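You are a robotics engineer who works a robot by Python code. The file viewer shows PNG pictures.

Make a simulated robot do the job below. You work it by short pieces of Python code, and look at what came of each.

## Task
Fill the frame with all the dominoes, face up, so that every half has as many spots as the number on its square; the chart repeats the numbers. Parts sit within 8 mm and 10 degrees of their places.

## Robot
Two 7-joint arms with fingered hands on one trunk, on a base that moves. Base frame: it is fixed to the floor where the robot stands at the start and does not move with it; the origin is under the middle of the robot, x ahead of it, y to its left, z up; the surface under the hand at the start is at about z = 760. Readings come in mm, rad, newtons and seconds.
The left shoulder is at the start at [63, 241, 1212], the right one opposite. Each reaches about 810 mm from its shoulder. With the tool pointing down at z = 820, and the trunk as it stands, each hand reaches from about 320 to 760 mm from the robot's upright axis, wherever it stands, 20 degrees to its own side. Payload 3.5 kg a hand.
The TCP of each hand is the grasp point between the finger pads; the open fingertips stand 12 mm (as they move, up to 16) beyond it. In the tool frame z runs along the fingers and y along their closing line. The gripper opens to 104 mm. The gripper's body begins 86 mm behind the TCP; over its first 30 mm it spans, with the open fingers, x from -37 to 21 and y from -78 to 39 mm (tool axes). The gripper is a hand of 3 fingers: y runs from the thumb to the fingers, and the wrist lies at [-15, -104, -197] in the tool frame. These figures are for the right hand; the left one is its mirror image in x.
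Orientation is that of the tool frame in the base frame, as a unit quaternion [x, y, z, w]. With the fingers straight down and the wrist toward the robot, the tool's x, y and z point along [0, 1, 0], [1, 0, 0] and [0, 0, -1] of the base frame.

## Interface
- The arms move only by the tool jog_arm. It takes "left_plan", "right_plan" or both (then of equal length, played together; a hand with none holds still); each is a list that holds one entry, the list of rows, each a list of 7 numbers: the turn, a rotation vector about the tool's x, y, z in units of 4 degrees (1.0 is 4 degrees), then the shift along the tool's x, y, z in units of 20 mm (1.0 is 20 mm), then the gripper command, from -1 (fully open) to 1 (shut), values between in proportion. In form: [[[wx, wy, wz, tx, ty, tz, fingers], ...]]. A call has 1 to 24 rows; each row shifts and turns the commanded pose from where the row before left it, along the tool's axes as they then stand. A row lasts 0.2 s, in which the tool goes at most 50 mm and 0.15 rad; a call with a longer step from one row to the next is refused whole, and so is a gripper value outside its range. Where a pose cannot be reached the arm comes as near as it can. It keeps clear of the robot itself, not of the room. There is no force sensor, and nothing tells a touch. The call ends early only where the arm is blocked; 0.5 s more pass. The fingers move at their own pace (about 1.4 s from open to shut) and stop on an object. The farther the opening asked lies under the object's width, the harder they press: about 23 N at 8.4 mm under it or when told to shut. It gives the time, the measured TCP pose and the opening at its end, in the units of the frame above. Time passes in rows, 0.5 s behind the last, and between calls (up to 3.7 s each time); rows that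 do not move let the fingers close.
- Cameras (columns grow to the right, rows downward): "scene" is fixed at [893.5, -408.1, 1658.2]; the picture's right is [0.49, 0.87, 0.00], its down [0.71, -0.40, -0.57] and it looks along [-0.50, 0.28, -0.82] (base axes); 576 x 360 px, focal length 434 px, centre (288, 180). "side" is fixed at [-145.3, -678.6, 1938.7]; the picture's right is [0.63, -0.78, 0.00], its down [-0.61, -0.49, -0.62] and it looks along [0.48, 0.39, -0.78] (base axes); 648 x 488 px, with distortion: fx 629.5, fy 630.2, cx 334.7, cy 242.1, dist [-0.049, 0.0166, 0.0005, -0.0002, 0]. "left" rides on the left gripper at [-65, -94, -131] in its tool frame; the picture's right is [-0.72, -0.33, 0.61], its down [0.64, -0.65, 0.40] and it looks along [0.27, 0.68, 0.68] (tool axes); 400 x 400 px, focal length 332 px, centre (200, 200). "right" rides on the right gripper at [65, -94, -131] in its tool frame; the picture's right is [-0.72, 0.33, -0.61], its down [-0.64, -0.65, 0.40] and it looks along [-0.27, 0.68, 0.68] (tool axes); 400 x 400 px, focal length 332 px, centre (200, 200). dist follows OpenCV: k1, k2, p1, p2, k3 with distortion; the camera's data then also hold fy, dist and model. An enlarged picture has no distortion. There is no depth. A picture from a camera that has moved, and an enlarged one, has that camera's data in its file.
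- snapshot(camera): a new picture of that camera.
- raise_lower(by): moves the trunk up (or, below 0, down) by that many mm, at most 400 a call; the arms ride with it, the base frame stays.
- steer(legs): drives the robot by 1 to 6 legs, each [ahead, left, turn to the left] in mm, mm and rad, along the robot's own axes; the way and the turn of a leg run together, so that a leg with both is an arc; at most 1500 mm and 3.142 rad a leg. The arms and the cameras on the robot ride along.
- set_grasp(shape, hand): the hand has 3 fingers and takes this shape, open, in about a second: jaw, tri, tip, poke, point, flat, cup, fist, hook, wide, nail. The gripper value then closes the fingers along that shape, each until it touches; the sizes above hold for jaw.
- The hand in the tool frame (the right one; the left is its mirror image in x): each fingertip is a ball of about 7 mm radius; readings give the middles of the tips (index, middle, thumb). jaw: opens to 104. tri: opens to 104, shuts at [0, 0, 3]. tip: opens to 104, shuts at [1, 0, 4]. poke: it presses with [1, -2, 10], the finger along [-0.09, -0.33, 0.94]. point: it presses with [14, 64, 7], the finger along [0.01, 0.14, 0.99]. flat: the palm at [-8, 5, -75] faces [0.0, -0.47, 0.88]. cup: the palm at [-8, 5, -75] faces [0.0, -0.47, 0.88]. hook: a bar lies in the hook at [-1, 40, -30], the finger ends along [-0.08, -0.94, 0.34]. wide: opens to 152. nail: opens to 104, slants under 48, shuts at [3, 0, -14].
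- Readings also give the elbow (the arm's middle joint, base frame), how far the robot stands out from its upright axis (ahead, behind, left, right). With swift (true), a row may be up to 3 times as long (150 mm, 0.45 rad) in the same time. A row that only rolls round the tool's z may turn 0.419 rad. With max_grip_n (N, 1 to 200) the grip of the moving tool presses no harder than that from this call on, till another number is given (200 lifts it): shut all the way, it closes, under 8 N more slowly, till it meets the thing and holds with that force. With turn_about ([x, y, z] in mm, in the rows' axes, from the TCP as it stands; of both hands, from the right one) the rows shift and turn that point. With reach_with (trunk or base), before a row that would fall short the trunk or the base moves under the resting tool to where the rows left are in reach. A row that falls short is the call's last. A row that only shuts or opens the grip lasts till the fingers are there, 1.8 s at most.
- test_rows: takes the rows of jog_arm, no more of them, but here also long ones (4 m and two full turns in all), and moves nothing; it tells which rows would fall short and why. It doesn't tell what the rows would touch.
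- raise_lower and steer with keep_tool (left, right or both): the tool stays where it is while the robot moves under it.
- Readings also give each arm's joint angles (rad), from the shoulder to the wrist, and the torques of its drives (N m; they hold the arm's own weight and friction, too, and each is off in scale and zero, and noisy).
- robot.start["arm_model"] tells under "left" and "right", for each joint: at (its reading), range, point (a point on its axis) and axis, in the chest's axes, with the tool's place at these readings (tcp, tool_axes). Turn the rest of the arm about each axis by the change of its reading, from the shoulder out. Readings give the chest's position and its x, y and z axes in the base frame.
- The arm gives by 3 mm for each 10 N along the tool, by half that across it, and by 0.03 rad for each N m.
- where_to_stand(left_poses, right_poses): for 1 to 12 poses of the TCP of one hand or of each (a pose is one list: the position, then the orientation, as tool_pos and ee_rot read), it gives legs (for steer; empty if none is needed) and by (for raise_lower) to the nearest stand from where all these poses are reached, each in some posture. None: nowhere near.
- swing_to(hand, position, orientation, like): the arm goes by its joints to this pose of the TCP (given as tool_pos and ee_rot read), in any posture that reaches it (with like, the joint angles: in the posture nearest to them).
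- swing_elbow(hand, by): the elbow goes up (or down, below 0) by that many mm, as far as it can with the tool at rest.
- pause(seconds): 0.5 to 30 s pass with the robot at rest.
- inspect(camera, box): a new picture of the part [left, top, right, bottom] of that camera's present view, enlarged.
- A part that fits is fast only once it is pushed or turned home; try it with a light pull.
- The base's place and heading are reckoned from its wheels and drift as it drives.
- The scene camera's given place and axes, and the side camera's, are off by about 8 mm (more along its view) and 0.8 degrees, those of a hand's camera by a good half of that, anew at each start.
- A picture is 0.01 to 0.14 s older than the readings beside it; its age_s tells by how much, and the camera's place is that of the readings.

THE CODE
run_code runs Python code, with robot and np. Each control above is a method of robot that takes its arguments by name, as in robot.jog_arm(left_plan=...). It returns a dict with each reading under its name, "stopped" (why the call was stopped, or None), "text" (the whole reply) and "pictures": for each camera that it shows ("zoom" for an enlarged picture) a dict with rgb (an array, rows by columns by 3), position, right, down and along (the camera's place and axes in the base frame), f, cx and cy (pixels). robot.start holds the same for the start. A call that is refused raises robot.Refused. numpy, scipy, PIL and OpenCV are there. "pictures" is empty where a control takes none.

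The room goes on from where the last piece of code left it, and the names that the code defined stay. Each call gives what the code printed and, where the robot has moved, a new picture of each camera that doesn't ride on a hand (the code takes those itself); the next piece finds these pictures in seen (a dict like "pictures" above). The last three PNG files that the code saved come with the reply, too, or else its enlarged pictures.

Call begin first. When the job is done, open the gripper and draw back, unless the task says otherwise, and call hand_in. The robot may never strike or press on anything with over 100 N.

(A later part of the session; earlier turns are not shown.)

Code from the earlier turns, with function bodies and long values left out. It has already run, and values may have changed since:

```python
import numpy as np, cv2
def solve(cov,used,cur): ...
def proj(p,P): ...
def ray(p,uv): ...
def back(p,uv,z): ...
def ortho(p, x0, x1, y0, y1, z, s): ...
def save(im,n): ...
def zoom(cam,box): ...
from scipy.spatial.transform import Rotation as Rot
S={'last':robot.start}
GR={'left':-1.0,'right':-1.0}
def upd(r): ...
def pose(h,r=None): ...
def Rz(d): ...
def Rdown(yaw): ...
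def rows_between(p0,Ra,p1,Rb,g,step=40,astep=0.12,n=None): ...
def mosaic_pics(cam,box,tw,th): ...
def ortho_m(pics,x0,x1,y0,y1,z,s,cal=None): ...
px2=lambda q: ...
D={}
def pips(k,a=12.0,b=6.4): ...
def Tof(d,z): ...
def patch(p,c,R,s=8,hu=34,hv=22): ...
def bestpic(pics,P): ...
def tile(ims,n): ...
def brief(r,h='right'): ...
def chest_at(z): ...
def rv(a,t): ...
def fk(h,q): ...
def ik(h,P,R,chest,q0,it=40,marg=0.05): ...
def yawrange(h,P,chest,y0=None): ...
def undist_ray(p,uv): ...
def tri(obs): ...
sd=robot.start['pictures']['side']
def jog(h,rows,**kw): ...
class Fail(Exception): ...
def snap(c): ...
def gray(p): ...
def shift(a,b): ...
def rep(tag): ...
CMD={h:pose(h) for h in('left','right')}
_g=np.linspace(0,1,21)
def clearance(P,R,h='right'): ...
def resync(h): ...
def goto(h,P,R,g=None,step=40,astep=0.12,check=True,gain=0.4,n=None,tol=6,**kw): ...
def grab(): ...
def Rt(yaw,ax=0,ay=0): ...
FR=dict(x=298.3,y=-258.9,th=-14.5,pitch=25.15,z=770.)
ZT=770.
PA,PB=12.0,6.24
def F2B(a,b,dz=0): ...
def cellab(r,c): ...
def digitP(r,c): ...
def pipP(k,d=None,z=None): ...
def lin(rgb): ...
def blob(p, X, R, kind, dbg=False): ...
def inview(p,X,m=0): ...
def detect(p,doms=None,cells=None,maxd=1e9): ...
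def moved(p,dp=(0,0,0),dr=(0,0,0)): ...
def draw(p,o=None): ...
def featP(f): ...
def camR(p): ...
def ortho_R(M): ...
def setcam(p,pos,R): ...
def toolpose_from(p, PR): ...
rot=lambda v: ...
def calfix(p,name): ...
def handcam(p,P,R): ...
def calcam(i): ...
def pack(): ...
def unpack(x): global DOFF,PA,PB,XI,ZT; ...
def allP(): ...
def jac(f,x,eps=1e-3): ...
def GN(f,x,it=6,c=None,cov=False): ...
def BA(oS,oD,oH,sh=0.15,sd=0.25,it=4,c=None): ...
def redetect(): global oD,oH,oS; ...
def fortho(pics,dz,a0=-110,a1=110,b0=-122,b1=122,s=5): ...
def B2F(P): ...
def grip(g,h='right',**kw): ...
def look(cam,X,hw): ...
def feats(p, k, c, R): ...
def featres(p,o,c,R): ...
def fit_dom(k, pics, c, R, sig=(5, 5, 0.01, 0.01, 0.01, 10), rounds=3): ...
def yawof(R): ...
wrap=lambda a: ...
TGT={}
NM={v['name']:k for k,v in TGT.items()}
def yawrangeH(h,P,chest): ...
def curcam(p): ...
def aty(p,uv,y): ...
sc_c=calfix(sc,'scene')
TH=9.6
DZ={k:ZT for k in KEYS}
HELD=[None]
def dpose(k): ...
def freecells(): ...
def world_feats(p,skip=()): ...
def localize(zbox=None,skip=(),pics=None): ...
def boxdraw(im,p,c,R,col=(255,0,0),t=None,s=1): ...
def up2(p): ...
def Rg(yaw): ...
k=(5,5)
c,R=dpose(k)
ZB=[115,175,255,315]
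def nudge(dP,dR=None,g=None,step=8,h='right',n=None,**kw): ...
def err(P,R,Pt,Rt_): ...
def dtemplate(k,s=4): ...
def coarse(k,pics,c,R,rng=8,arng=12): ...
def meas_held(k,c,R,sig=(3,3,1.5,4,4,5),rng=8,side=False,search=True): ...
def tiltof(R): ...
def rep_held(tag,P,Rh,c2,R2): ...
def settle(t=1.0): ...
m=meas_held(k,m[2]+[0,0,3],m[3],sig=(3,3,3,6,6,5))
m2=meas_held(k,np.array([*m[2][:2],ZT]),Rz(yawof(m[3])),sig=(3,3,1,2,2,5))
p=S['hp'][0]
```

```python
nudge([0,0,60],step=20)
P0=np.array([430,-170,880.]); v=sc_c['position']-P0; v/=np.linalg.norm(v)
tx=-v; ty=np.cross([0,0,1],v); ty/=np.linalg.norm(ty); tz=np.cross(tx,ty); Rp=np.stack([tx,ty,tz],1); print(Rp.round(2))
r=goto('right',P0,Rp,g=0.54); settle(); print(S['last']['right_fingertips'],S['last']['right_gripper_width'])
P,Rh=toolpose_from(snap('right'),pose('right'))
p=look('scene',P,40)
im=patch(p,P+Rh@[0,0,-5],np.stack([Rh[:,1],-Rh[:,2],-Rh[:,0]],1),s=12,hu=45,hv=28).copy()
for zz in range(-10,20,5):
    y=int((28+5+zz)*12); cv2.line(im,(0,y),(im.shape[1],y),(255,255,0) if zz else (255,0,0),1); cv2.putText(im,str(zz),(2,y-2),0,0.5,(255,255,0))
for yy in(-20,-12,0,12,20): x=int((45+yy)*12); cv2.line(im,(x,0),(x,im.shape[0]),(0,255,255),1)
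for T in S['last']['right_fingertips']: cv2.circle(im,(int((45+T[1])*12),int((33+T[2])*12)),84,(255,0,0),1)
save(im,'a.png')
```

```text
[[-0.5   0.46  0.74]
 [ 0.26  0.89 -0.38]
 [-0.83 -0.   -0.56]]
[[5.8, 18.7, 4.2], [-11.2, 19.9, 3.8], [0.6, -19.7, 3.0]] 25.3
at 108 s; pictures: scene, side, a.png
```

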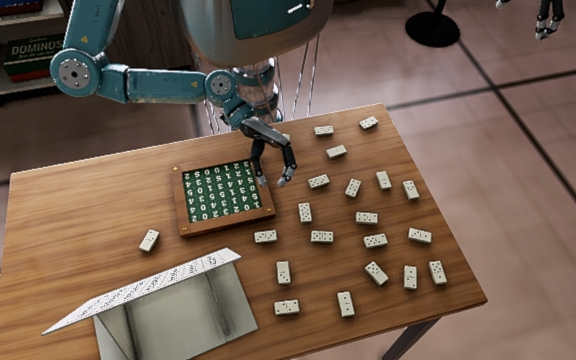

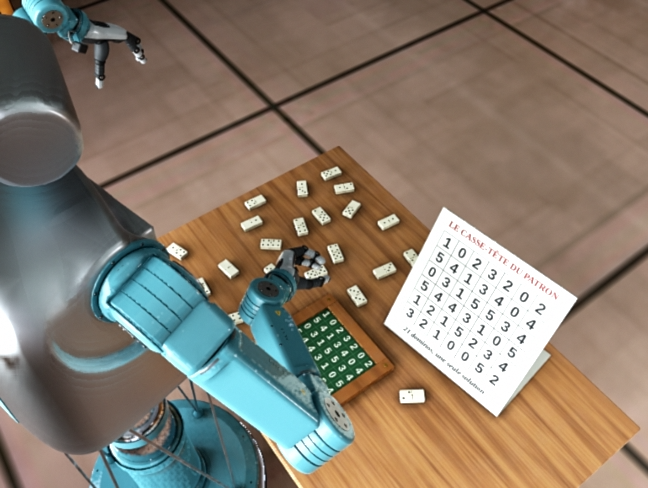

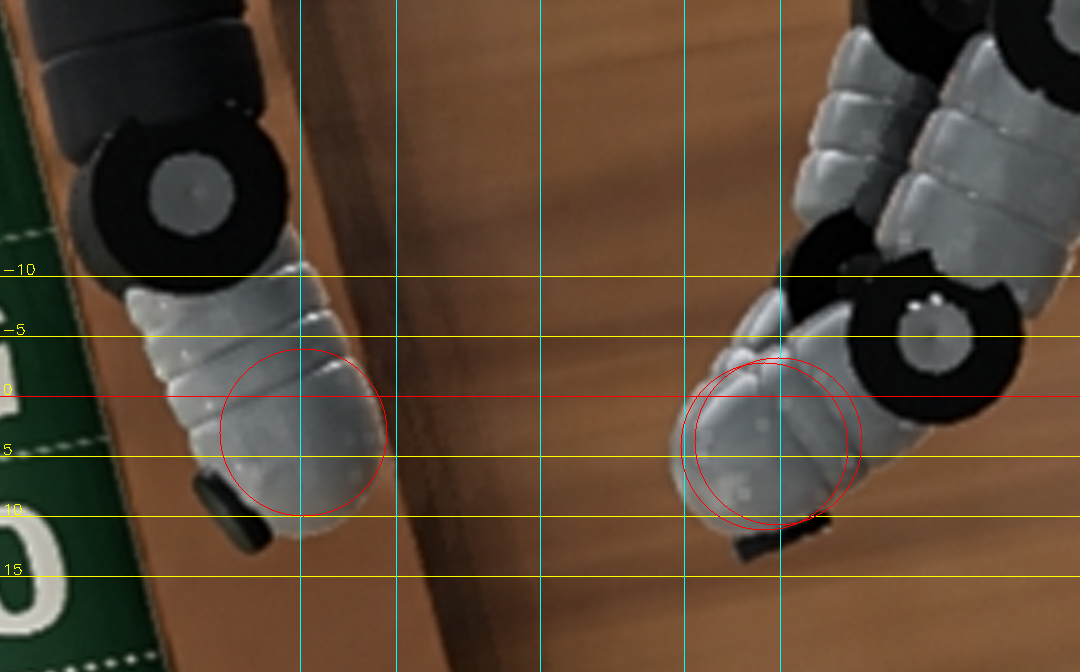

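```python
def profile(cy=0):
    P,Rh=toolpose_from(snap('right'),pose('right'))
    p=look('scene',P+Rh@[0,cy,-15],60)
    s=8; im=patch(p,P+Rh@[0,cy,-15],np.stack([Rh[:,1],-Rh[:,2],-Rh[:,0]],1),s=s,hu=60,hv=38).copy()
    for zz in range(-30,20,10):
        y=int((38+15+zz)*s); cv2.line(im,(0,y),(im.shape[1],y),(255,255,0) if zz else (255,0,0),1); cv2.putText(im,str(zz),(2,y-2),0,0.5,(255,255,0))
    x=int(60*s); cv2.line(im,(x,0),(x,im.shape[0]),(0,255,255),1)
    for T in S['last']['right_fingertips']: cv2.circle(im,(int((60+T[1]-cy)*s),int((53+T[2])*s)),7*s,(255,0,0),1)
    return im
r=upd(robot.set_grasp(shape='poke',hand='right')); GR['right']=-1; print(r['right_fingertips'],r['right_gripper_width']); a=profile()
r=grip(-1); print(r['right_fingertips'],r['right_gripper_width'])
hz=zoom('right',ZB)['rgb']
r=upd(robot.set_grasp(shape='point',hand='right')); print(r['right_fingertips'],r['right_gripper_width']); b=profile(40)
save(np.vstack([a,b]),'a.png'); save(np.hstack([hz,snap('right')['rgb']]),'b.png')
```

```text
[[1.1, 6.3, 5.4], [-9.2, -3.0, -43.5], [12.1, 0.9, -38.9]] 0.0
[[1.6, 1.4, 3.3], [-9.5, -4.1, -47.6], [5.3, -3.1, -39.5]] 0.0
[[14.2, 66.3, -1.3], [-9.3, -8.0, -52.1], [19.2, 34.0, -26.5]] 0.0
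at 112 s; pictures: scene, side, a.png, b.png
```

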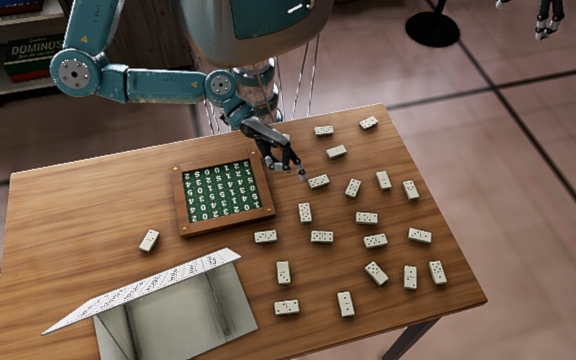

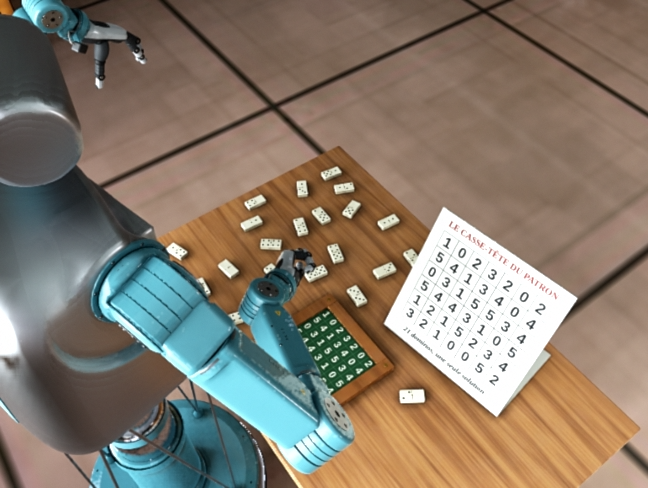

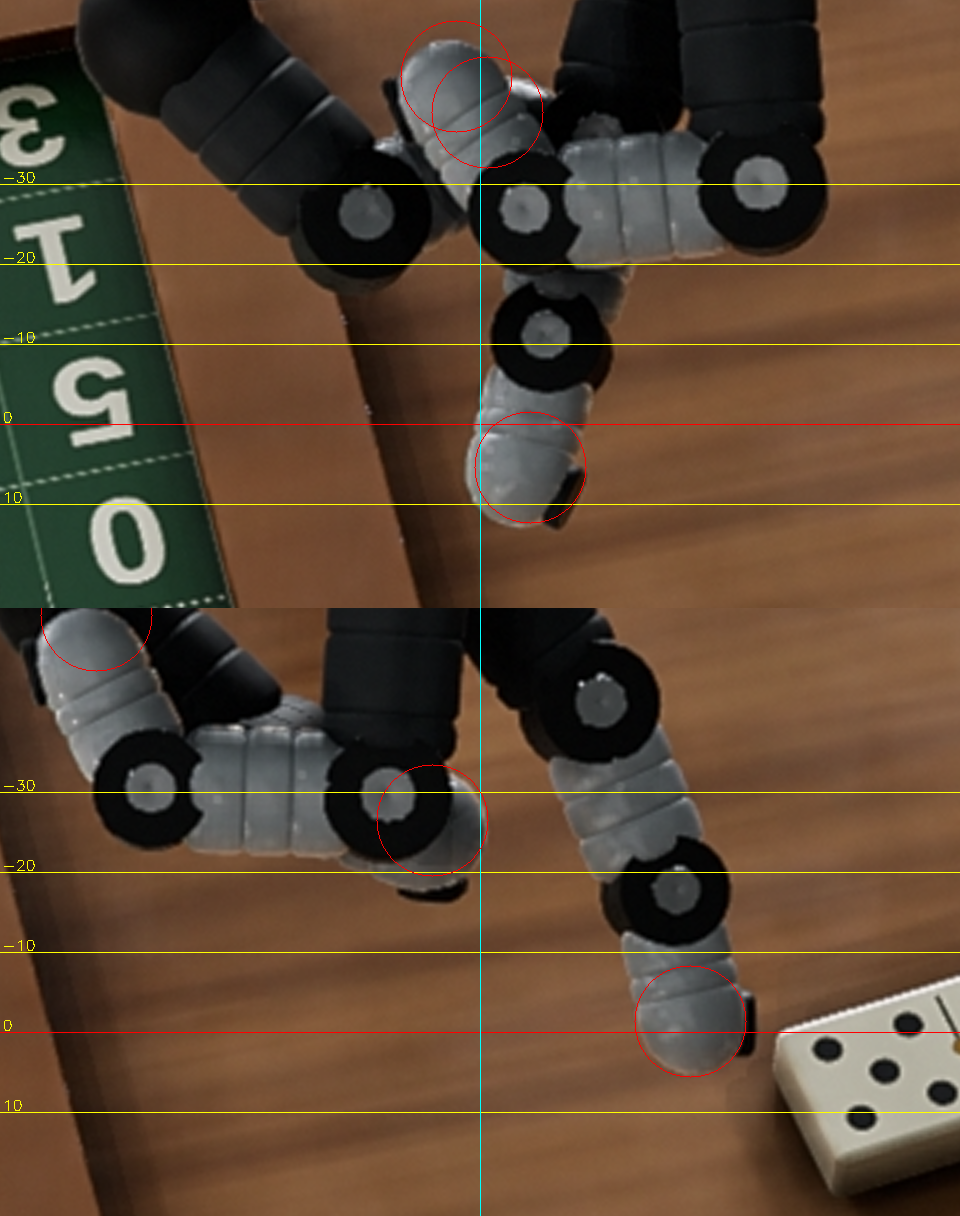

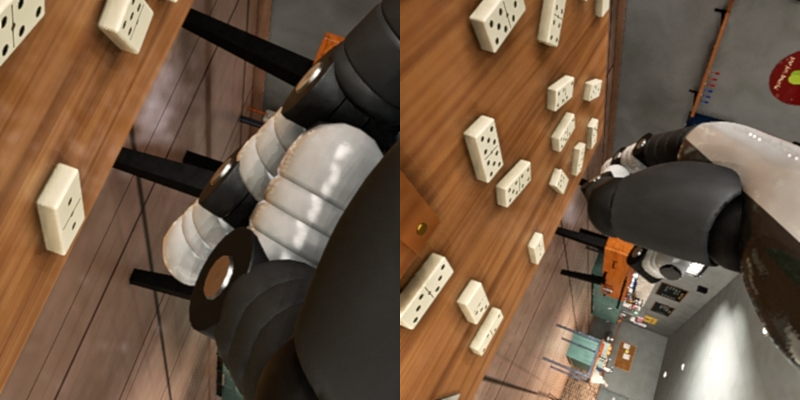

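```python
r=goto('right',[440,-170,860],Rt(60)); settle(); print(S['last']['right_fingertips'])
TIP=np.array([14.2,64.5,-0.5]); RB=7.0
def meas_dom(k,c=None,R=None,rng=8,cams=('scene',),sig=(3,3,.01,.01,.01,5),store=True):
    if c is None: c,R=dpose(k)
    pics=[look(cm,c,40) for cm in cams]
    c,R,s_=coarse(k,pics,c,R,rng); c,R,inf=fit_dom(k,pics,c,R,sig=sig); inf['score']=s_; S['inf']=inf; S['hp']=pics
    if store:
        if sum(inf['n'])<4 or inf['rms']>2.5: raise Fail(f'bad fit {k} {inf["n"]} {inf["rms"]} {s_}')
        D[k]=np.array([c[0],c[1],yawof(R)])
    return c,R
k=(5,5); c,R=dpose(k); Rp=Rt(60)
def tipP(X,Rp): return np.array(X)+[0,0,RB]-Rp@TIP
r=goto('right',tipP(c+[0,0,20],Rp),Rp); settle()
P,Rh=localize(); print(err(P,Rh,tipP(c,Rp),Rp),S['loc'],S['last']['right_fingertips'])
nudge(tipP(c+[0,0,3],Rp)-P,Rp@Rh.T); settle()
P,Rh=localize(); print(err(P,Rh,tipP(c,Rp),Rp),S['loc'])
a=up2(look('scene',c,40))
nudge(tipP(c+[0,0,-1.5],Rp)-P,step=2); settle()
P,Rh=localize(); print(err(P,Rh,tipP(c,Rp),Rp),S['loc'],S['last']['right_fingertips'])
nudge([0,8,0],step=2); settle()
P,Rh=localize(skip=[k]); print(err(P,Rh,tipP(c,Rp),Rp),S['loc'],S['last']['right_fingertips'])
b=up2(look('scene',c,40)); save(np.vstack([a,b]),'a.png')
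nudge([0,0,40],step=10)
d0=D[k].copy(); meas_dom(k,rng=10); print(D[k]-d0,S['inf']['n'],S['inf']['rms'])
```

```text
[[13.8, 62.9, 0.1], [-9.9, -7.3, -56.9], [18.6, 31.0, -27.5]]
(array([-1.64,  2.08, 20.13]), array([-0.09,  0.09, -0.07])) {'n': [17], 'med': 0.4, 'sg': array([0.04, 0.02, 0.07]), 'd': array([ 0.8, -0.3, -0.4,  0.3, -0.6, -0.9])} [[13.8, 62.9, 0.1], [-9.9, -7.3, -56.9], [18.6, 31.0, -27.5]]
(array([1.49, 0.06, 2.55]), array([-0.09,  0.08, -0.09])) {'n': [20], 'med': 0.25, 'sg': array([0.03, 0.02, 0.05]), 'd': array([ 0.4,  0.2, -0.5, -0.5, -0.9, -0.6])}
(array([ 0.05, -0.6 , -0.79]), array([ 0.33, -0.15, -0.1 ])) {'n': [19], 'med': 0.26, 'sg': array([0.04, 0.02, 0.05]), 'd': array([-0.2, -0. ,  0.3, -0.4, -1.2, -2. ])} [[14.3, 63.1, -0.7], [-9.9, -7.3, -56.9], [18.6, 31.0, -27.5]]
(array([ 0.11,  7.94, -0.58]), array([ 0.5 , -0.18, -0.03])) {'n': [14], 'med': 0.37, 'sg': array([0.05, 0.02, 0.07]), 'd': array([ 0.5,  0.1, -0.7, -0.1, -0.8, -0.5])} [[13.1, 60.9, -1.1], [-9.9, -7.3, -56.9], [18.6, 31.0, -27.5]]
[-2.25203727  5.72706232 -0.55312059] [14] 0.27
at 125 s; pictures: scene, side, a.png
```

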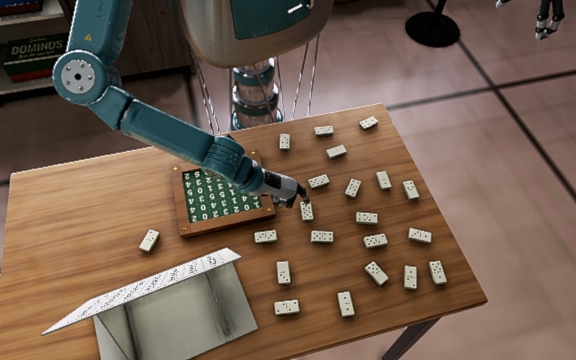

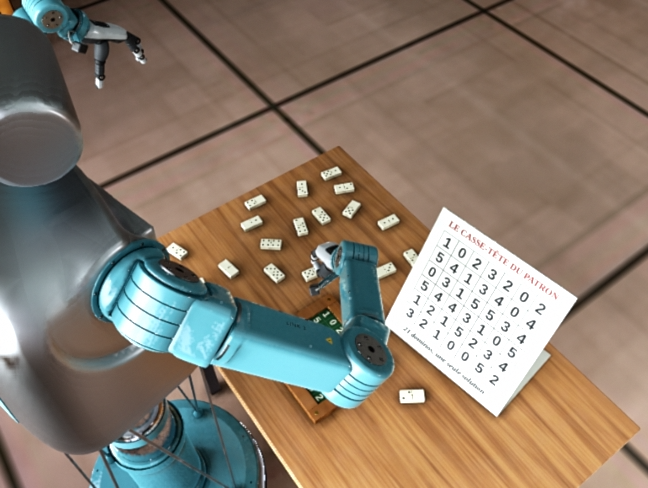

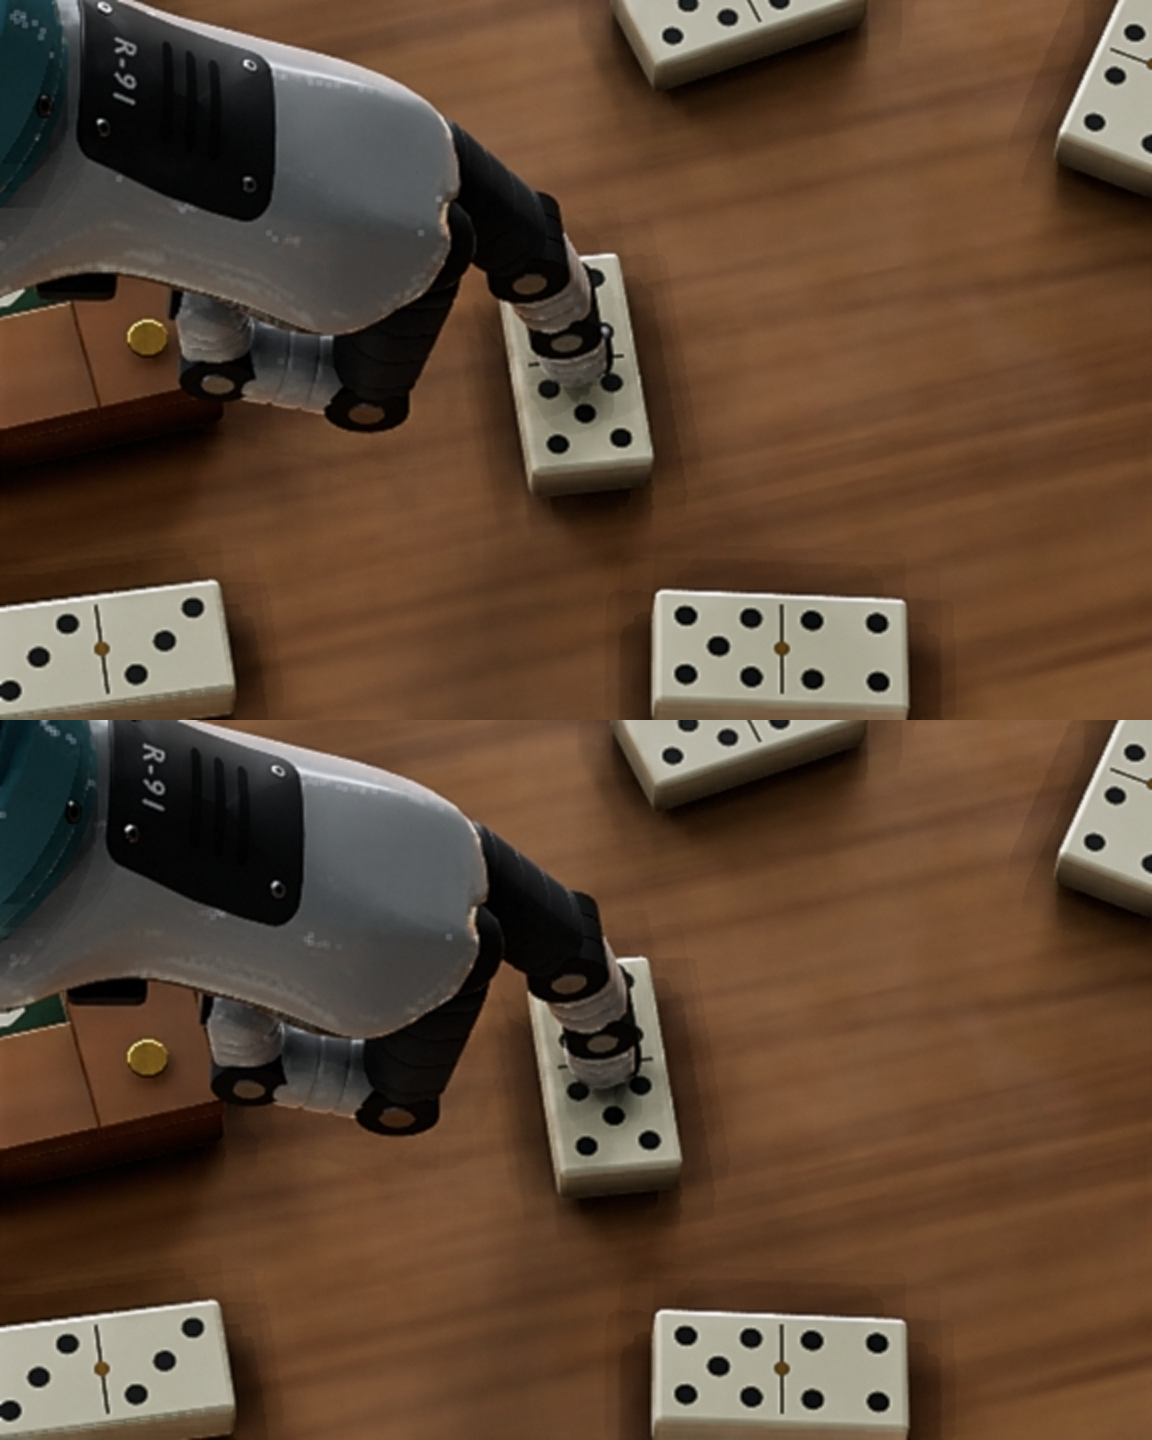

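```python
r=goto('right',[380,-200,850],Rt(75.25)); upd(robot.set_grasp(shape='jaw',hand='right')); GR['right']=-1
Rv=Rt(FR['th']+90); Pv=F2B(30,20,40)
r=goto('right',Pv,Rv,g=0.5,gain=0)
def e_():
    P,Rh=localize(); return np.r_[Rz(FR['th']).T@(P-Pv)].round(2)
print('arrive',e_())
for t in(0.5,1,2,3): settle(t); print('  wait',t,e_())
for d in([0,0,8],[0,0,8],[8,0,0],[-8,0,0],[0,8,0],[0,-8,0],[0,0,8]):
    d=Rz(FR['th'])@np.array(d,float); nudge(d); nudge(-d,step=2); a=e_(); settle(1); b=e_(); settle(3); print((Rz(FR['th']).T@d).round(),a,b,e_())
```

```text
arrive [-0.18  0.48 -0.53]
  wait 0.5 [-0.26  0.75 -0.52]
  wait 1 [-0.29  0.78 -0.54]
  wait 2 [-0.26  0.76 -0.55]
  wait 3 [-0.26  0.78 -0.61]
[0. 0. 8.] [-0.14 -0.22  0.46] [ 0.02 -0.24  0.36] [-0.01 -0.34  0.62]
[0. 0. 8.] [ 1.47 -1.44  0.45] [ 1.16 -1.34  0.81] [ 1.15 -1.25  0.69]
[ 8. -0.  0.] [ 0.43 -0.75  0.23] [ 0.47 -1.05  0.43] [ 0.47 -1.02  0.44]
[-8.  0.  0.] [ 0.78 -1.12  0.74] [ 0.74 -0.96  0.16] [ 0.75 -0.97  0.2 ]
[-0.  8.  0.] [ 1.27 -0.15  0.42] [ 1.3 -0.  -0.2] [ 1.28  0.02 -0.32]
[ 0. -8.  0.] [ 0.75 -0.92  0.92] [ 0.69 -1.01  0.86] [ 0.8  -0.89  0.44]
[0. 0. 8.] [ 0.32 -1.15  1.88] [ 0.38 -1.2   1.84] [ 0.37 -1.18  1.83]
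at 175 s; pictures: scene, side
```

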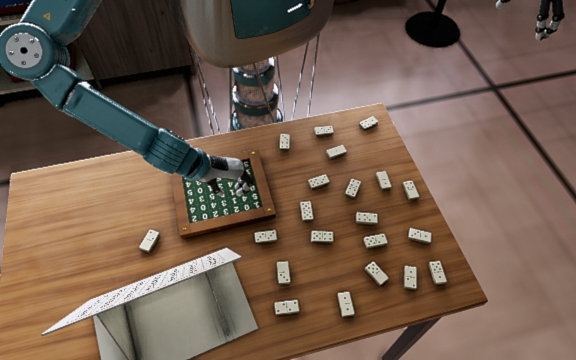

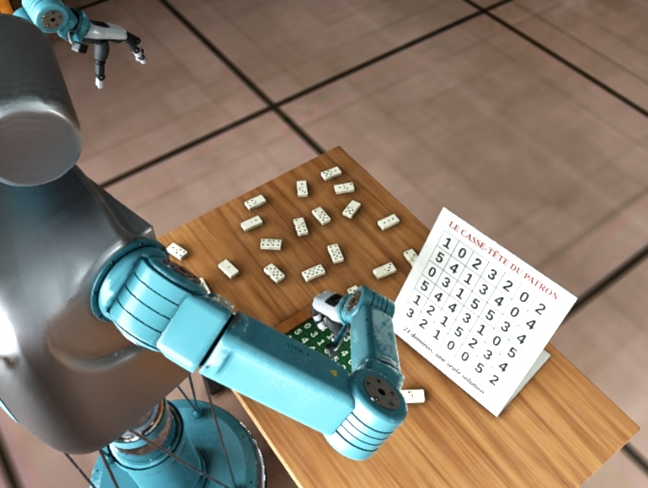

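```python
TILT=0.0; ZG=13.7; XOFF=-1.5
def servo(Pt,Rt_,tol=(1.2,1.2,0.5),zb=None,it=6,verbose=False,first=None):
    for i in range(it):
        P,Rh=first if (i==0 and first) else localize(zb)
        e=P-Pt; ea=np.degrees(Rot.from_matrix(Rh@Rt_.T).magnitude())
        if verbose: print('   servo',e.round(2),round(ea,2),S['loc']['n'],S['loc']['med'])
        if (np.abs(e)<=tol).all() and ea<0.8: break
        if i==it-1: break
        gain=1.0 if np.abs(e).max()>3 else 0.7
        nudge(-gain*e,Rt_@Rh.T if ea>0.3 else None,step=4); settle(0.7)
    return P,Rh
def shape(s):
    if S['last']['right_shape']!=s:
        upd(robot.set_grasp(shape=s,hand='right')); GR['right']=-1; settle(0.7)
def pick(k,yaw,gclose=1.0,F=3,hover=45,verbose=False,lift=12):
    c,R=dpose(k); Rh0=Rg(yaw); wide=abs(np.cos(np.radians(yaw-D[k][2])))>0.7
    Pg=np.array([c[0],c[1],DZ[k]-TH+ZG])-Rh0@[XOFF,0,0]
    goto('right',Pg+[0,0,hover],Rh0,g=-0.25 if wide else 0.2)
    goto('right',Pg+[0,0,14],Rh0,step=15,check=False); settle(0.5)
    P,Rh=localize(ZB)
    if np.abs(P-Pg-[0,0,14]).max()>5: raise Fail(f'off {P-Pg}')
    nudge((Pg+[0,0,14]-P)*0.7+[0,0,-13.3],Rh0@Rh.T,step=4); settle(0.7)
    P,Rh=servo(Pg,Rh0,tol=(1.5,1.5,0.5),zb=ZB,verbose=verbose)
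    r=grip(gclose,max_grip_n=F); HELD[0]=k; settle(0.5)
    if verbose: rep_held('closed',*meas_held(k,c,R))
    nudge([0,0,lift],step=3); settle(1.0)
    m=meas_held(k,c+[0,0,pose('right')[0][2]-P[2]],R,sig=(3,3,3,6,6,5)); S['m']=m; S['ih']=(m[1].T@(m[2]-m[0]),m[1].T@m[3])
    rep_held(f'picked {k} dz={P[2]-Pg[2]:.1f}',*m)
    if sum(S['inf']['n'])<4 or m[2][2]<DZ[k]+lift-5: raise Fail('pick check')
    return m
def droptest(k,gopen=0.38):
    m=S['m']; grip(gopen); settle(0.7); HELD[0]=None
    c,R=meas_dom(k,np.array([*m[2][:2],ZT]),Rz(yawof(m[3])))
    print('  drop',(m[1].T@(c-m[2])).round(2),round(wrap(yawof(R)-yawof(m[3])),1))
k=(5,5)
goto('right',[400,-160,840],Rg(65))
pick(k,D[k][2]+90,gclose=0.62,F=5,verbose=True,lift=10); droptest(k)
pick(k,D[k][2]+90,gclose=1,F=2,hover=15,verbose=True,lift=10); droptest(k)
```

```text
Traceback (most recent call last):
  File "code31", line 37, in <module>
    goto('right',[400,-160,840],Rg(65))
    ~~~~^^^^^^^^^^^^^^^^^^^^^^^^^^^^^^^
  File "code12", line 27, in goto
    resync(h); raise Fail(r['text'])
               ^^^^^^^^^^^^^^^^^^^^^
Fail: time: 176.0
left_tool_pos: [451.5, 421.0, 1097.8]
left_ee_rot: [0.707, 0.708, 0.0, 0.0]
left_gripper_width: 103.9
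left_shape: jaw
left_fingertips: [[-6.0, 58.3, 3.2], [10.9, 59.3, 4.3], [-0.4, -58.9, 2.2]]
left_joint angles: [0.375, 1.019, 0.119, 2.016, 0.99, -1.567, 0.316]
left_joint torques: [7.11, 8.69, 5.41, 1.89, 0.05, 0.87, 0.05]
left_elbow: [119.5, 498.8, 1143.5]
right_tool_pos: [405.3, -162.4, 843.5]
right_ee_rot: [0.216, 0.976, 0.0, -0.002]
right_gripper_width: 25.5
right_shape: jaw
right_fingertips: [[6.7, 19.8, 4.3], [-11.2, 19.8, 4.3], [-0.4, -21.0, 4.5]]
right_joint angles: [0.703, 0.862, -1.162, 1.778, 1.176, -0.747, -0.4]
right_joint torques: [5.54, 5.21, 6.83, 3.08, 0.2, 0.36, -0.02]
right_elbow: [180.2, -451.8, 1114.4]
right joints allow a turn about the tool's z of: [2.443, -2.967]
trunk travel left (down, up): [-379.0, 375.0]
robot x, y, heading: [-1.5, 0.8, -0.001]
stands out: [527.0, 240.0, 572.0, 526.0]
chest position: [25.8, -1.2, 1285.6]
chest axes: [[0.9974, 0.0, -0.0724], [0.0, 1.0, 0.0001], [0.0724, -0.0002, 0.9974]]
at 176 s; pictures: scene, side
```

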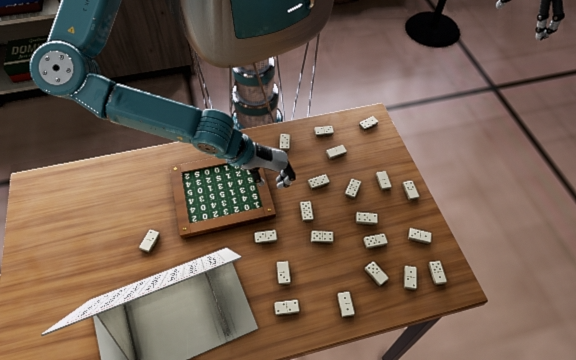

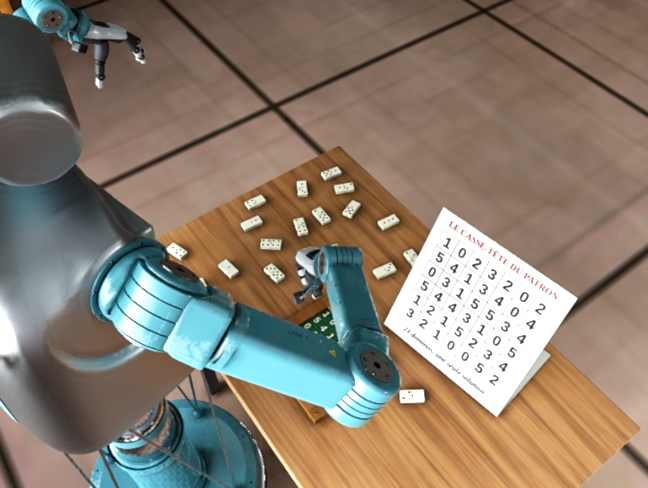

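```python
settle(1); print(pose('right')[0]); resync('right')
def trial(P,R,**kw):
    p0,Ra=CMD['right']; rows=rows_between(p0,Ra,np.array(P,float),R,GR['right'],**kw)
    t=robot.test_rows(right_plan=[rows])['text']
    jog('right',rows); a=pose('right')[0]-P; settle(1); b=pose('right')[0]-P; print(len(rows),a.round(1),b.round(1),S['last']['chest position']); CMD['right']=(np.array(P,float),R)
trial([360,-240,830],Rg(75)); trial([400,-160,850],Rg(65)); trial([360,-240,830],Rg(45));trial([400,-160,850],Rg(65),step=25)
```

```text
[ 405.2 -162.8  843.2]
3 [-2.4  1.5 -1.5] [-2.3  1.8 -1.3] [26.3, -0.8, 1284.8]
3 [-4.4  5.  -3.1] [-4.4  4.7 -3.2] [26.3, -0.8, 1284.8]
3 [-3.2  0.4 -3.2] [-3.7  0.  -3. ] [26.3, -0.8, 1284.8]
4 [-4.3  0.4 -4. ] [-4.   0.7 -4.2] [26.3, -0.8, 1284.8]
at 186 s; pictures: scene, side
```

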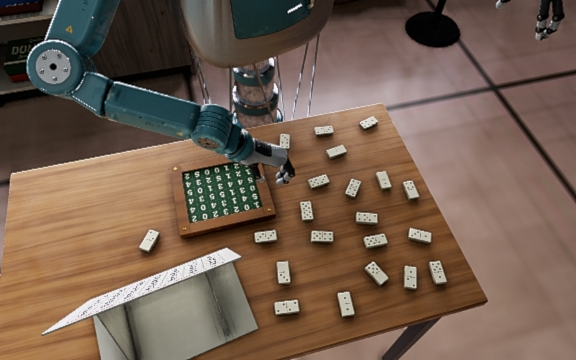

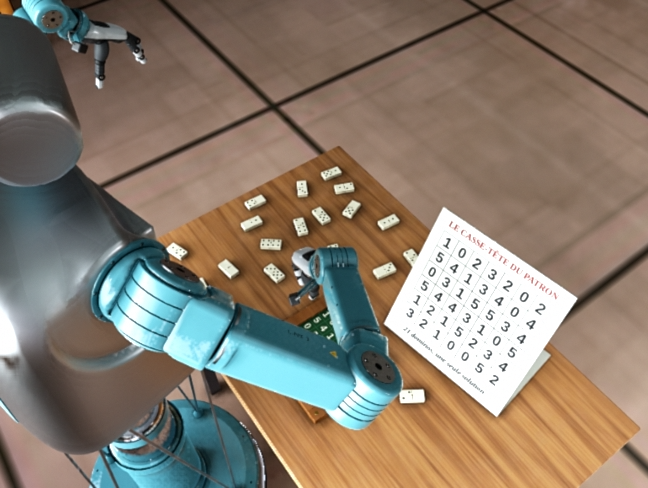

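```python
CMD['right']=(CMD['right'][0]+[-3.5,1.5,-2.7],CMD['right'][1])
goto.__defaults__=(None,30,0.12,True,0.25,None,9)
k=(5,5)
pick(k,D[k][2]+90,gclose=0.62,F=5,verbose=True,lift=10); droptest(k)
pick(k,D[k][2]+90,gclose=1,F=2,hover=15,verbose=True,lift=10); droptest(k)
```

```text
servo [ 0.28 -0.26  1.62] 0.18 [17, 9] 0.23
   servo [ 0.25 -0.22  0.61] 0.2 [16, 8] 0.2
   servo [0.79 0.71 0.65] 0.18 [17, 8] 0.2
   servo [ 0.27 -0.21 -0.37] 0.18 [18, 8] 0.23
closed w 21.2 [[5.8, 17.6, 3.1], [-11.7, 17.9, 4.4], [0.1, -18.1, 2.9]] | tcp [ 474.  -104.7  773.4] dom [ 475.02 -105.36  769.53] -23.1 tilt [-0.   0.2] | inhand [-1.22 -0.24  3.9 ] -0.3 [10, 15] 0.3 1.58
picked (5, 5) dz=-0.4 w 21.8 [[6.4, 17.5, 4.0], [-11.7, 17.9, 4.4], [0.1, -18.1, 2.9]] | tcp [ 472.7 -104.6  784.4] dom [ 473.63 -105.18  780.46] -23.5 tilt [0.5 0.4] | inhand [-1.05 -0.14  3.9 ] 0.1 [10, 15] 0.33 1.21
  drop [-2.2   1.87 10.89] -2.6
   servo [-2.13 -0.57  0.54] 0.38 [16, 8] 0.22
   servo [ 0.52  0.29 -0.4 ] 0.36 [15, 8] 0.23
closed w 19.9 [[5.5, 18.4, 4.1], [-11.6, 17.1, 4.1], [0.3, -17.3, 2.9]] | tcp [ 475.5 -103.4  773. ] dom [ 476.43 -104.16  769.56] -26.1 tilt [-0.1  0.6] | inhand [-1.17 -0.27  3.45] 0.1 [10, 15] 0.51 1.57
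picked (5, 5) dz=-0.4 w 19.9 [[5.5, 18.4, 4.1], [-11.6, 17.1, 4.1], [0.3, -17.3, 2.9]] | tcp [ 475.9 -103.6  783.7] dom [ 476.86 -104.26  780.21] -26.0 tilt [-0.4  0.6] | inhand [-1.15 -0.24  3.44] 0.1 [10, 15] 0.3 1.55
  drop [ 1.98 -0.53 10.66] -9.6
at 211 s; pictures: scene, side, 437_zoom.png, 438_zoom.png, 441_zoom.png
```

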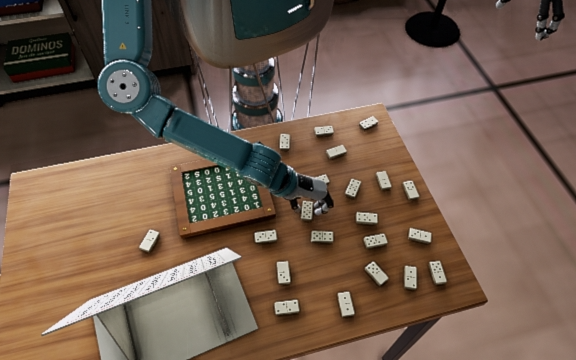

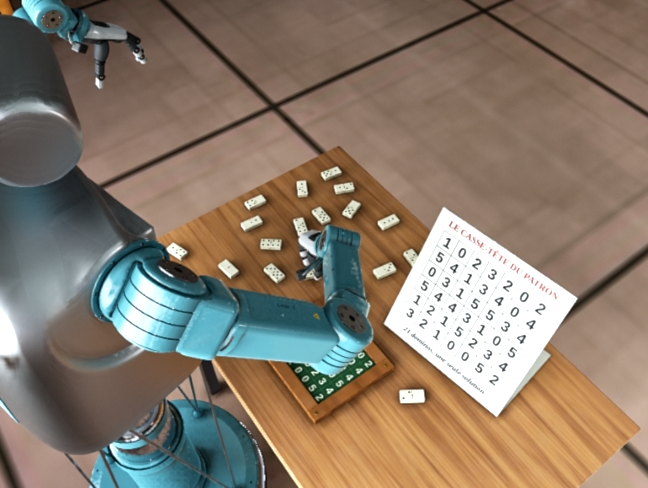

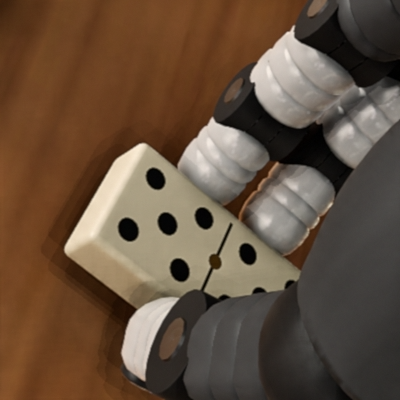

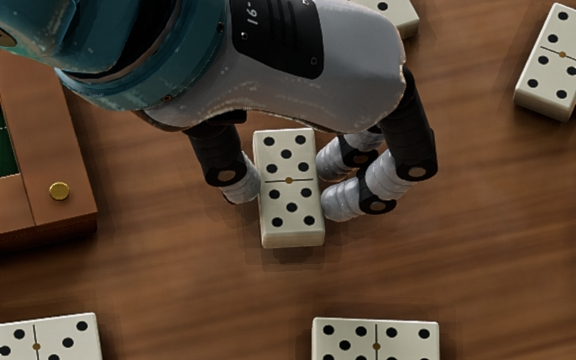

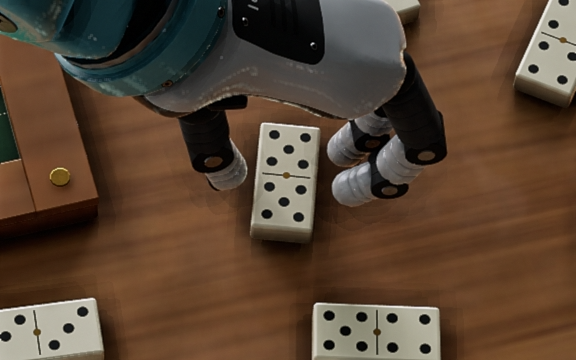

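```python
nudge([0,0,40],step=15)
sd_c=calfix(sd,'side')
TL=tri([(sc_c,(241,257)),(sd_c,(443,208))]);TR=tri([(sc_c,(42,334)),(sd_c,(577,298))]);BL=back(sd_c,(385,324),761);BR=back(sd_c,(497,416),761)
print(TL.round(),TR.round(),BL.round(),BR.round(),back(sc_c,(257,329),762).round())
CHQ=np.array([BL,BR,TR,TL]); CHP=np.array([(1-b)*((1-a)*CHQ[0]+a*CHQ[1])+b*((1-a)*CHQ[3]+a*CHQ[2]) for a in _g for b in _g])
for k in[(2,2),(0,3),(0,2)]:
    print(k,[(y,round(clearance(np.array([*D[k][:2],774]),Rdown(y)))) for y in(-120,-90,-60,-30,-22,0,30,60,90,120,150)])
SPOTS=[(x,y) for y in(-450,-530,-610) for x in(340,265,190) if (x,y)!=(340,-450)]+[(130,-580)]
im=cv2.resize(seen['scene']['rgb'],None,fx=2,fy=2)
for s_ in SPOTS: cv2.circle(im,tuple(int(2*a) for a in proj(sc_c,[*s_,ZT])),20,(0,255,255),1)
save(im,'a.png')
for s_ in SPOTS: print(s_,yawrangeH('right',np.array([*s_,774.]),chest_at(1285)),yawrangeH('right',np.array([*s_,815.]),chest_at(1285)))
```

```text
[ 616. -327. 1022.] [ 585. -625. 1024.] [ 470. -312.  761.] [ 439. -607.  761.] [ 659. -334.  762.]
(2, 2) [(-120, 89), (-90, 79), (-60, 67), (-30, 39), (-22, 29), (0, -1), (30, -42), (60, -35), (90, 10), (120, 54), (150, 85)]
(0, 3) [(-120, 59), (-90, 64), (-60, 61), (-30, 48), (-22, 44), (0, 35), (30, 5), (60, -24), (90, -47), (120, -6), (150, 39)]
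(0, 2) [(-120, 37), (-90, 64), (-60, 62), (-30, 55), (-22, 54), (0, 53), (30, 57), (60, 64), (90, 64), (120, 55), (150, 31)]
(265, -450) [-200, 200] [-200, 20]
(190, -450) [-200, 200] [-200, 200]
(340, -530) [-185, 80] [-200, 135]
(265, -530) [-200, 200] [-200, 165]
(190, -530) [-200, 200] [-200, 175]
(340, -610) [-155, 35] [-170, 50]
(265, -610) [-190, 50] [-10, 75]
(190, -610) [-50, 75] [-200, 130]
(130, -580) [-200, 135] [-200, 145]
at 212 s; pictures: scene, side, a.png
```

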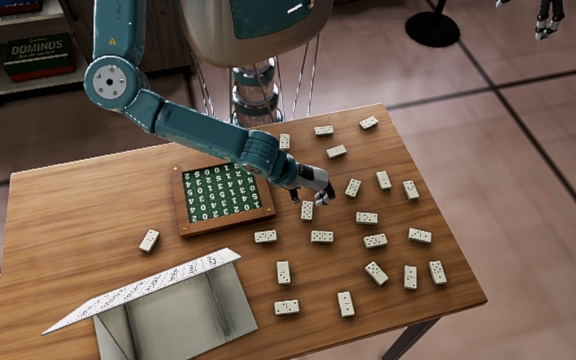

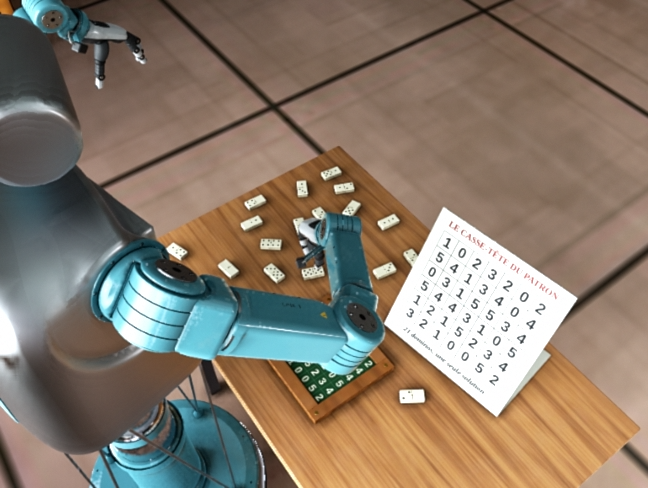

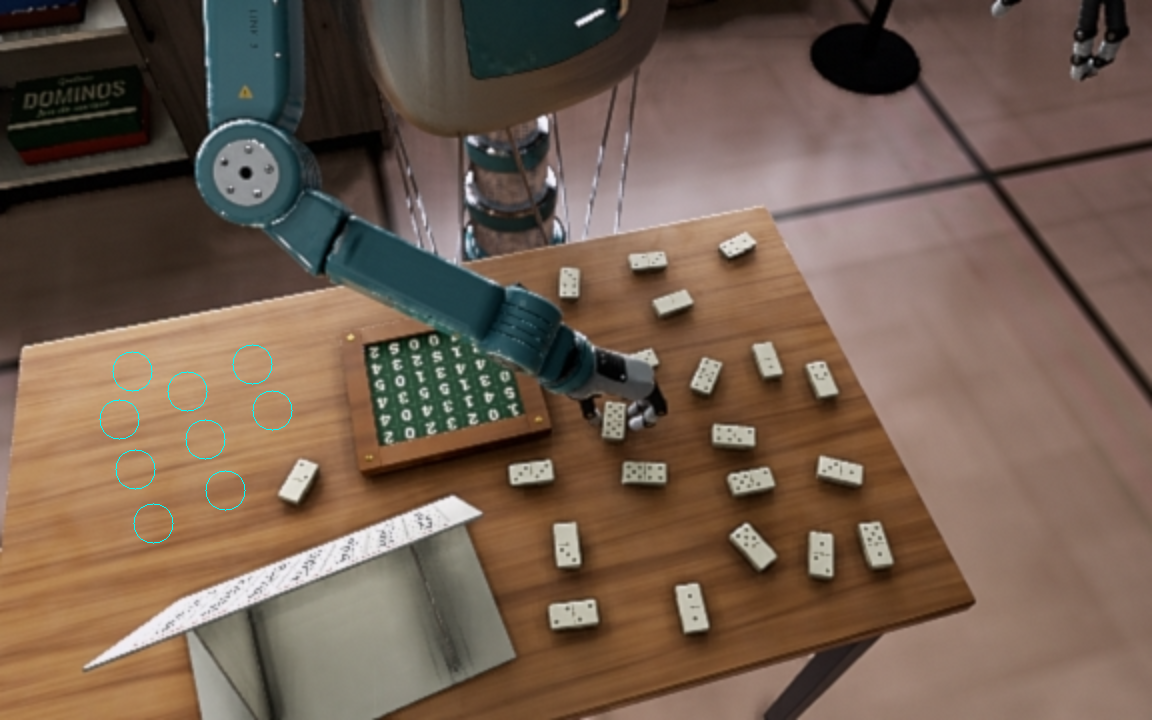

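```python
def curyaw():
    R=CMD['right'][1]; y=np.degrees(np.arctan2(R[1,1],R[0,1]))
    return y+360 if y<-150 else y
def trunk(z):
    for _ in range(2):
        by=z-S['last']['chest position'][2]
        if abs(by)<8: break
        r=upd(robot.raise_lower(by=float(by),keep_tool='right'))
        if r['stopped']: raise Fail(r['text'])
        settle(0.7); resync('right'); resync('left')
def travel(xy,yaw,z=815,g=None):
    P=CMD['right'][0]
    if P[2]<z-8: goto('right',[P[0],P[1],z],CMD['right'][1],step=15,check=False)
    P=CMD['right'][0]; y0=curyaw(); n=int(max(1,np.ceil(abs(yaw-y0)/100),np.ceil(np.linalg.norm(P[:2]-xy)/500)))
    for i in range(1,n+1):
        goto('right',[*(P[:2]+(np.array(xy)-P[:2])*i/n),z],Rg(y0+(yaw-y0)*i/n),g=g)
def putdown(k,xy,yaw,gopen=0.3):
    t,Rl=S['ih']; Rh0=Rg(yaw); Pt=np.array([*xy,ZT])-Rh0@t
    travel(Pt[:2],yaw)
    goto('right',Pt+[0,0,10],Rh0,step=12,check=False); settle(0.5)
    P,Rh=localize()
    nudge([0,0,(Pt[2]+10-P[2])*0.7-10.2],Rh0@Rh.T,step=3); settle(0.7)
    P,Rh=localize(); dz=P[2]-Pt[2]
    if dz>1.3: nudge([0,0,-dz*0.8],step=2); settle(0.7); P,Rh=localize(); dz=P[2]-Pt[2]
    grip(gopen); HELD[0]=None; settle(0.5)
    nudge([0,0,12],step=4); nudge([0,0,30],step=15)
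    c=P+Rh@t; DZ[k]=ZT; D[k]=np.array([c[0],c[1],yawof(Rh@Rl)])
    meas_any(k); print(f'put {k} dz={dz:.1f}',D[k].round(1),S['inf']['n'],S['inf']['rms'])
def meas_any(k,rng=8,sig=(3,3,.01,.01,.01,5)):
    c,R=dpose(k)
    try: return meas_dom(k,rng=rng,sig=sig)
    except Fail: return meas_dom(k,rng=rng,cams=('scene','side'),sig=sig)
def defyaw(k):
    T=TGT[k]; py=FR['th']+(90 if T['vert'] else 0); y=wrap(py-(T['yaw']+FR['th']-D[k][2]))
    if k[0]==k[1] and not -60<y<=120: y=wrap(y+180)
    return y+360 if y<-150 else y
def pk(k,yaw,**kw): return pick(k,yaw,gclose=1,F=2.5,**kw)
k=NM['u']; y1=defyaw(k)-180; print(y1)
travel((450,-100),30); trunk(1200); print(brief(S['last']))
travel(D[k][:2],y1,g=0.2); pk(k,y1,verbose=True)
```

```text
-17.42294621335145
t=216.0 stopped=None right: pos=[451.1, -99.8, 814.3] rot=[0.501, 0.865, 0.002, 0.003] w=28.5 q=[0.682, 0.634, -1.0, 2.012, 0.456, -1.189, 0.59] chest=[48.6, -0.7, 1199.3]
   servo [ 0.2  -0.27  0.27] 0.38 [12, 5] 0.14
closed w 19.3 [[6.3, 18.8, 3.8], [-10.2, 18.7, 3.6], [0.3, -16.6, 2.9]] | tcp [619.5  -7.4 773.9] dom [619.94  -8.86 769.95] -108.4 tilt [-0.2 -1.4] | inhand [-1.33  0.83  3.93] 1.1 [7, 10] 0.42 1.22
picked (2, 5) dz=0.3 w 19.3 [[6.3, 18.8, 3.8], [-10.2, 18.7, 3.6], [0.3, -16.6, 2.9]] | tcp [620.   -7.4 786.5] dom [620.4   -8.93 782.52] -108.4 tilt [-0.3 -1.5] | inhand [-1.33  0.87  3.96] 1.1 [7, 10] 0.46 1.22
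at 226 s; pictures: scene, side, 465_zoom.png, 469_zoom.png, 470_zoom.png
```

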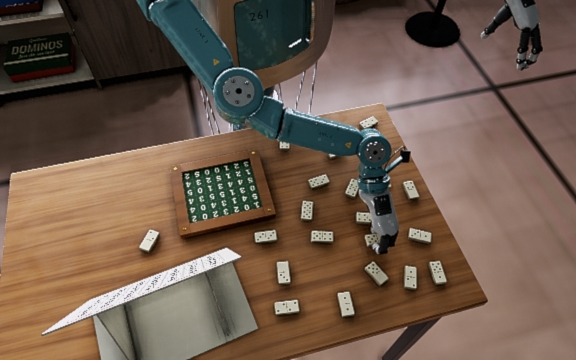

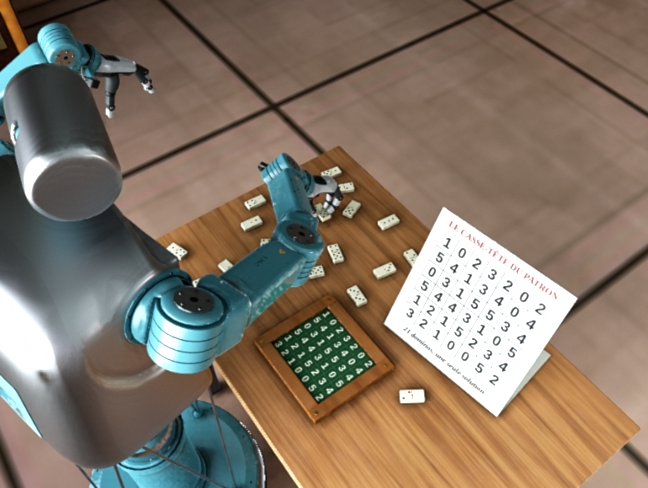

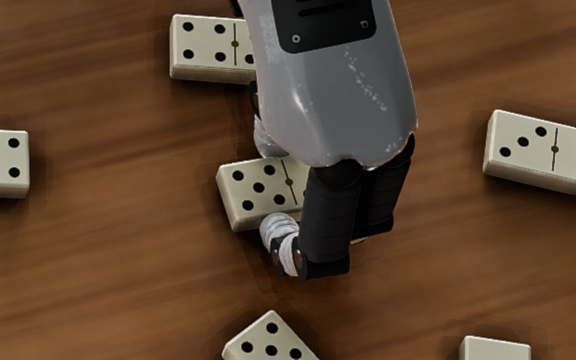

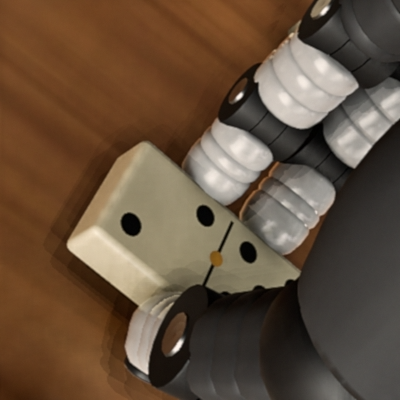

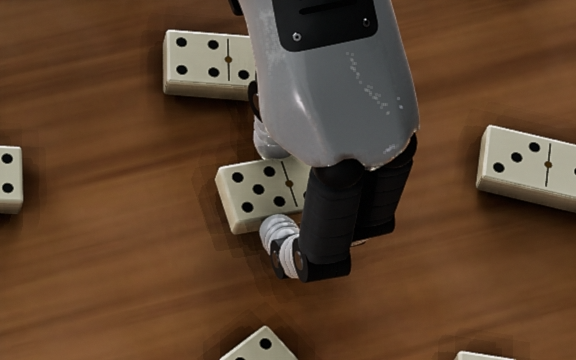

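```python
travel((450,-100),10); trunk(1285)
travel((370,-260),0)
travel((250,-500),-45)
putdown(k,(190,-530),-90); print(defyaw(k),brief(S['last']))
```

```text
put (2, 5) dz=-0.9 [ 189.9 -531.9  178.2] [12] 0.22
88.187279911102 t=244.6 stopped=None right: pos=[191.4, -528.8, 815.8] rot=[1.0, -0.002, 0.001, 0.001] w=35.9 q=[0.681, 1.508, -1.74, 2.035, 0.375, -1.244, 2.751] chest=[26.3, 0.0, 1286.1]
at 245 s; pictures: scene, side, 493_zoom.png
```

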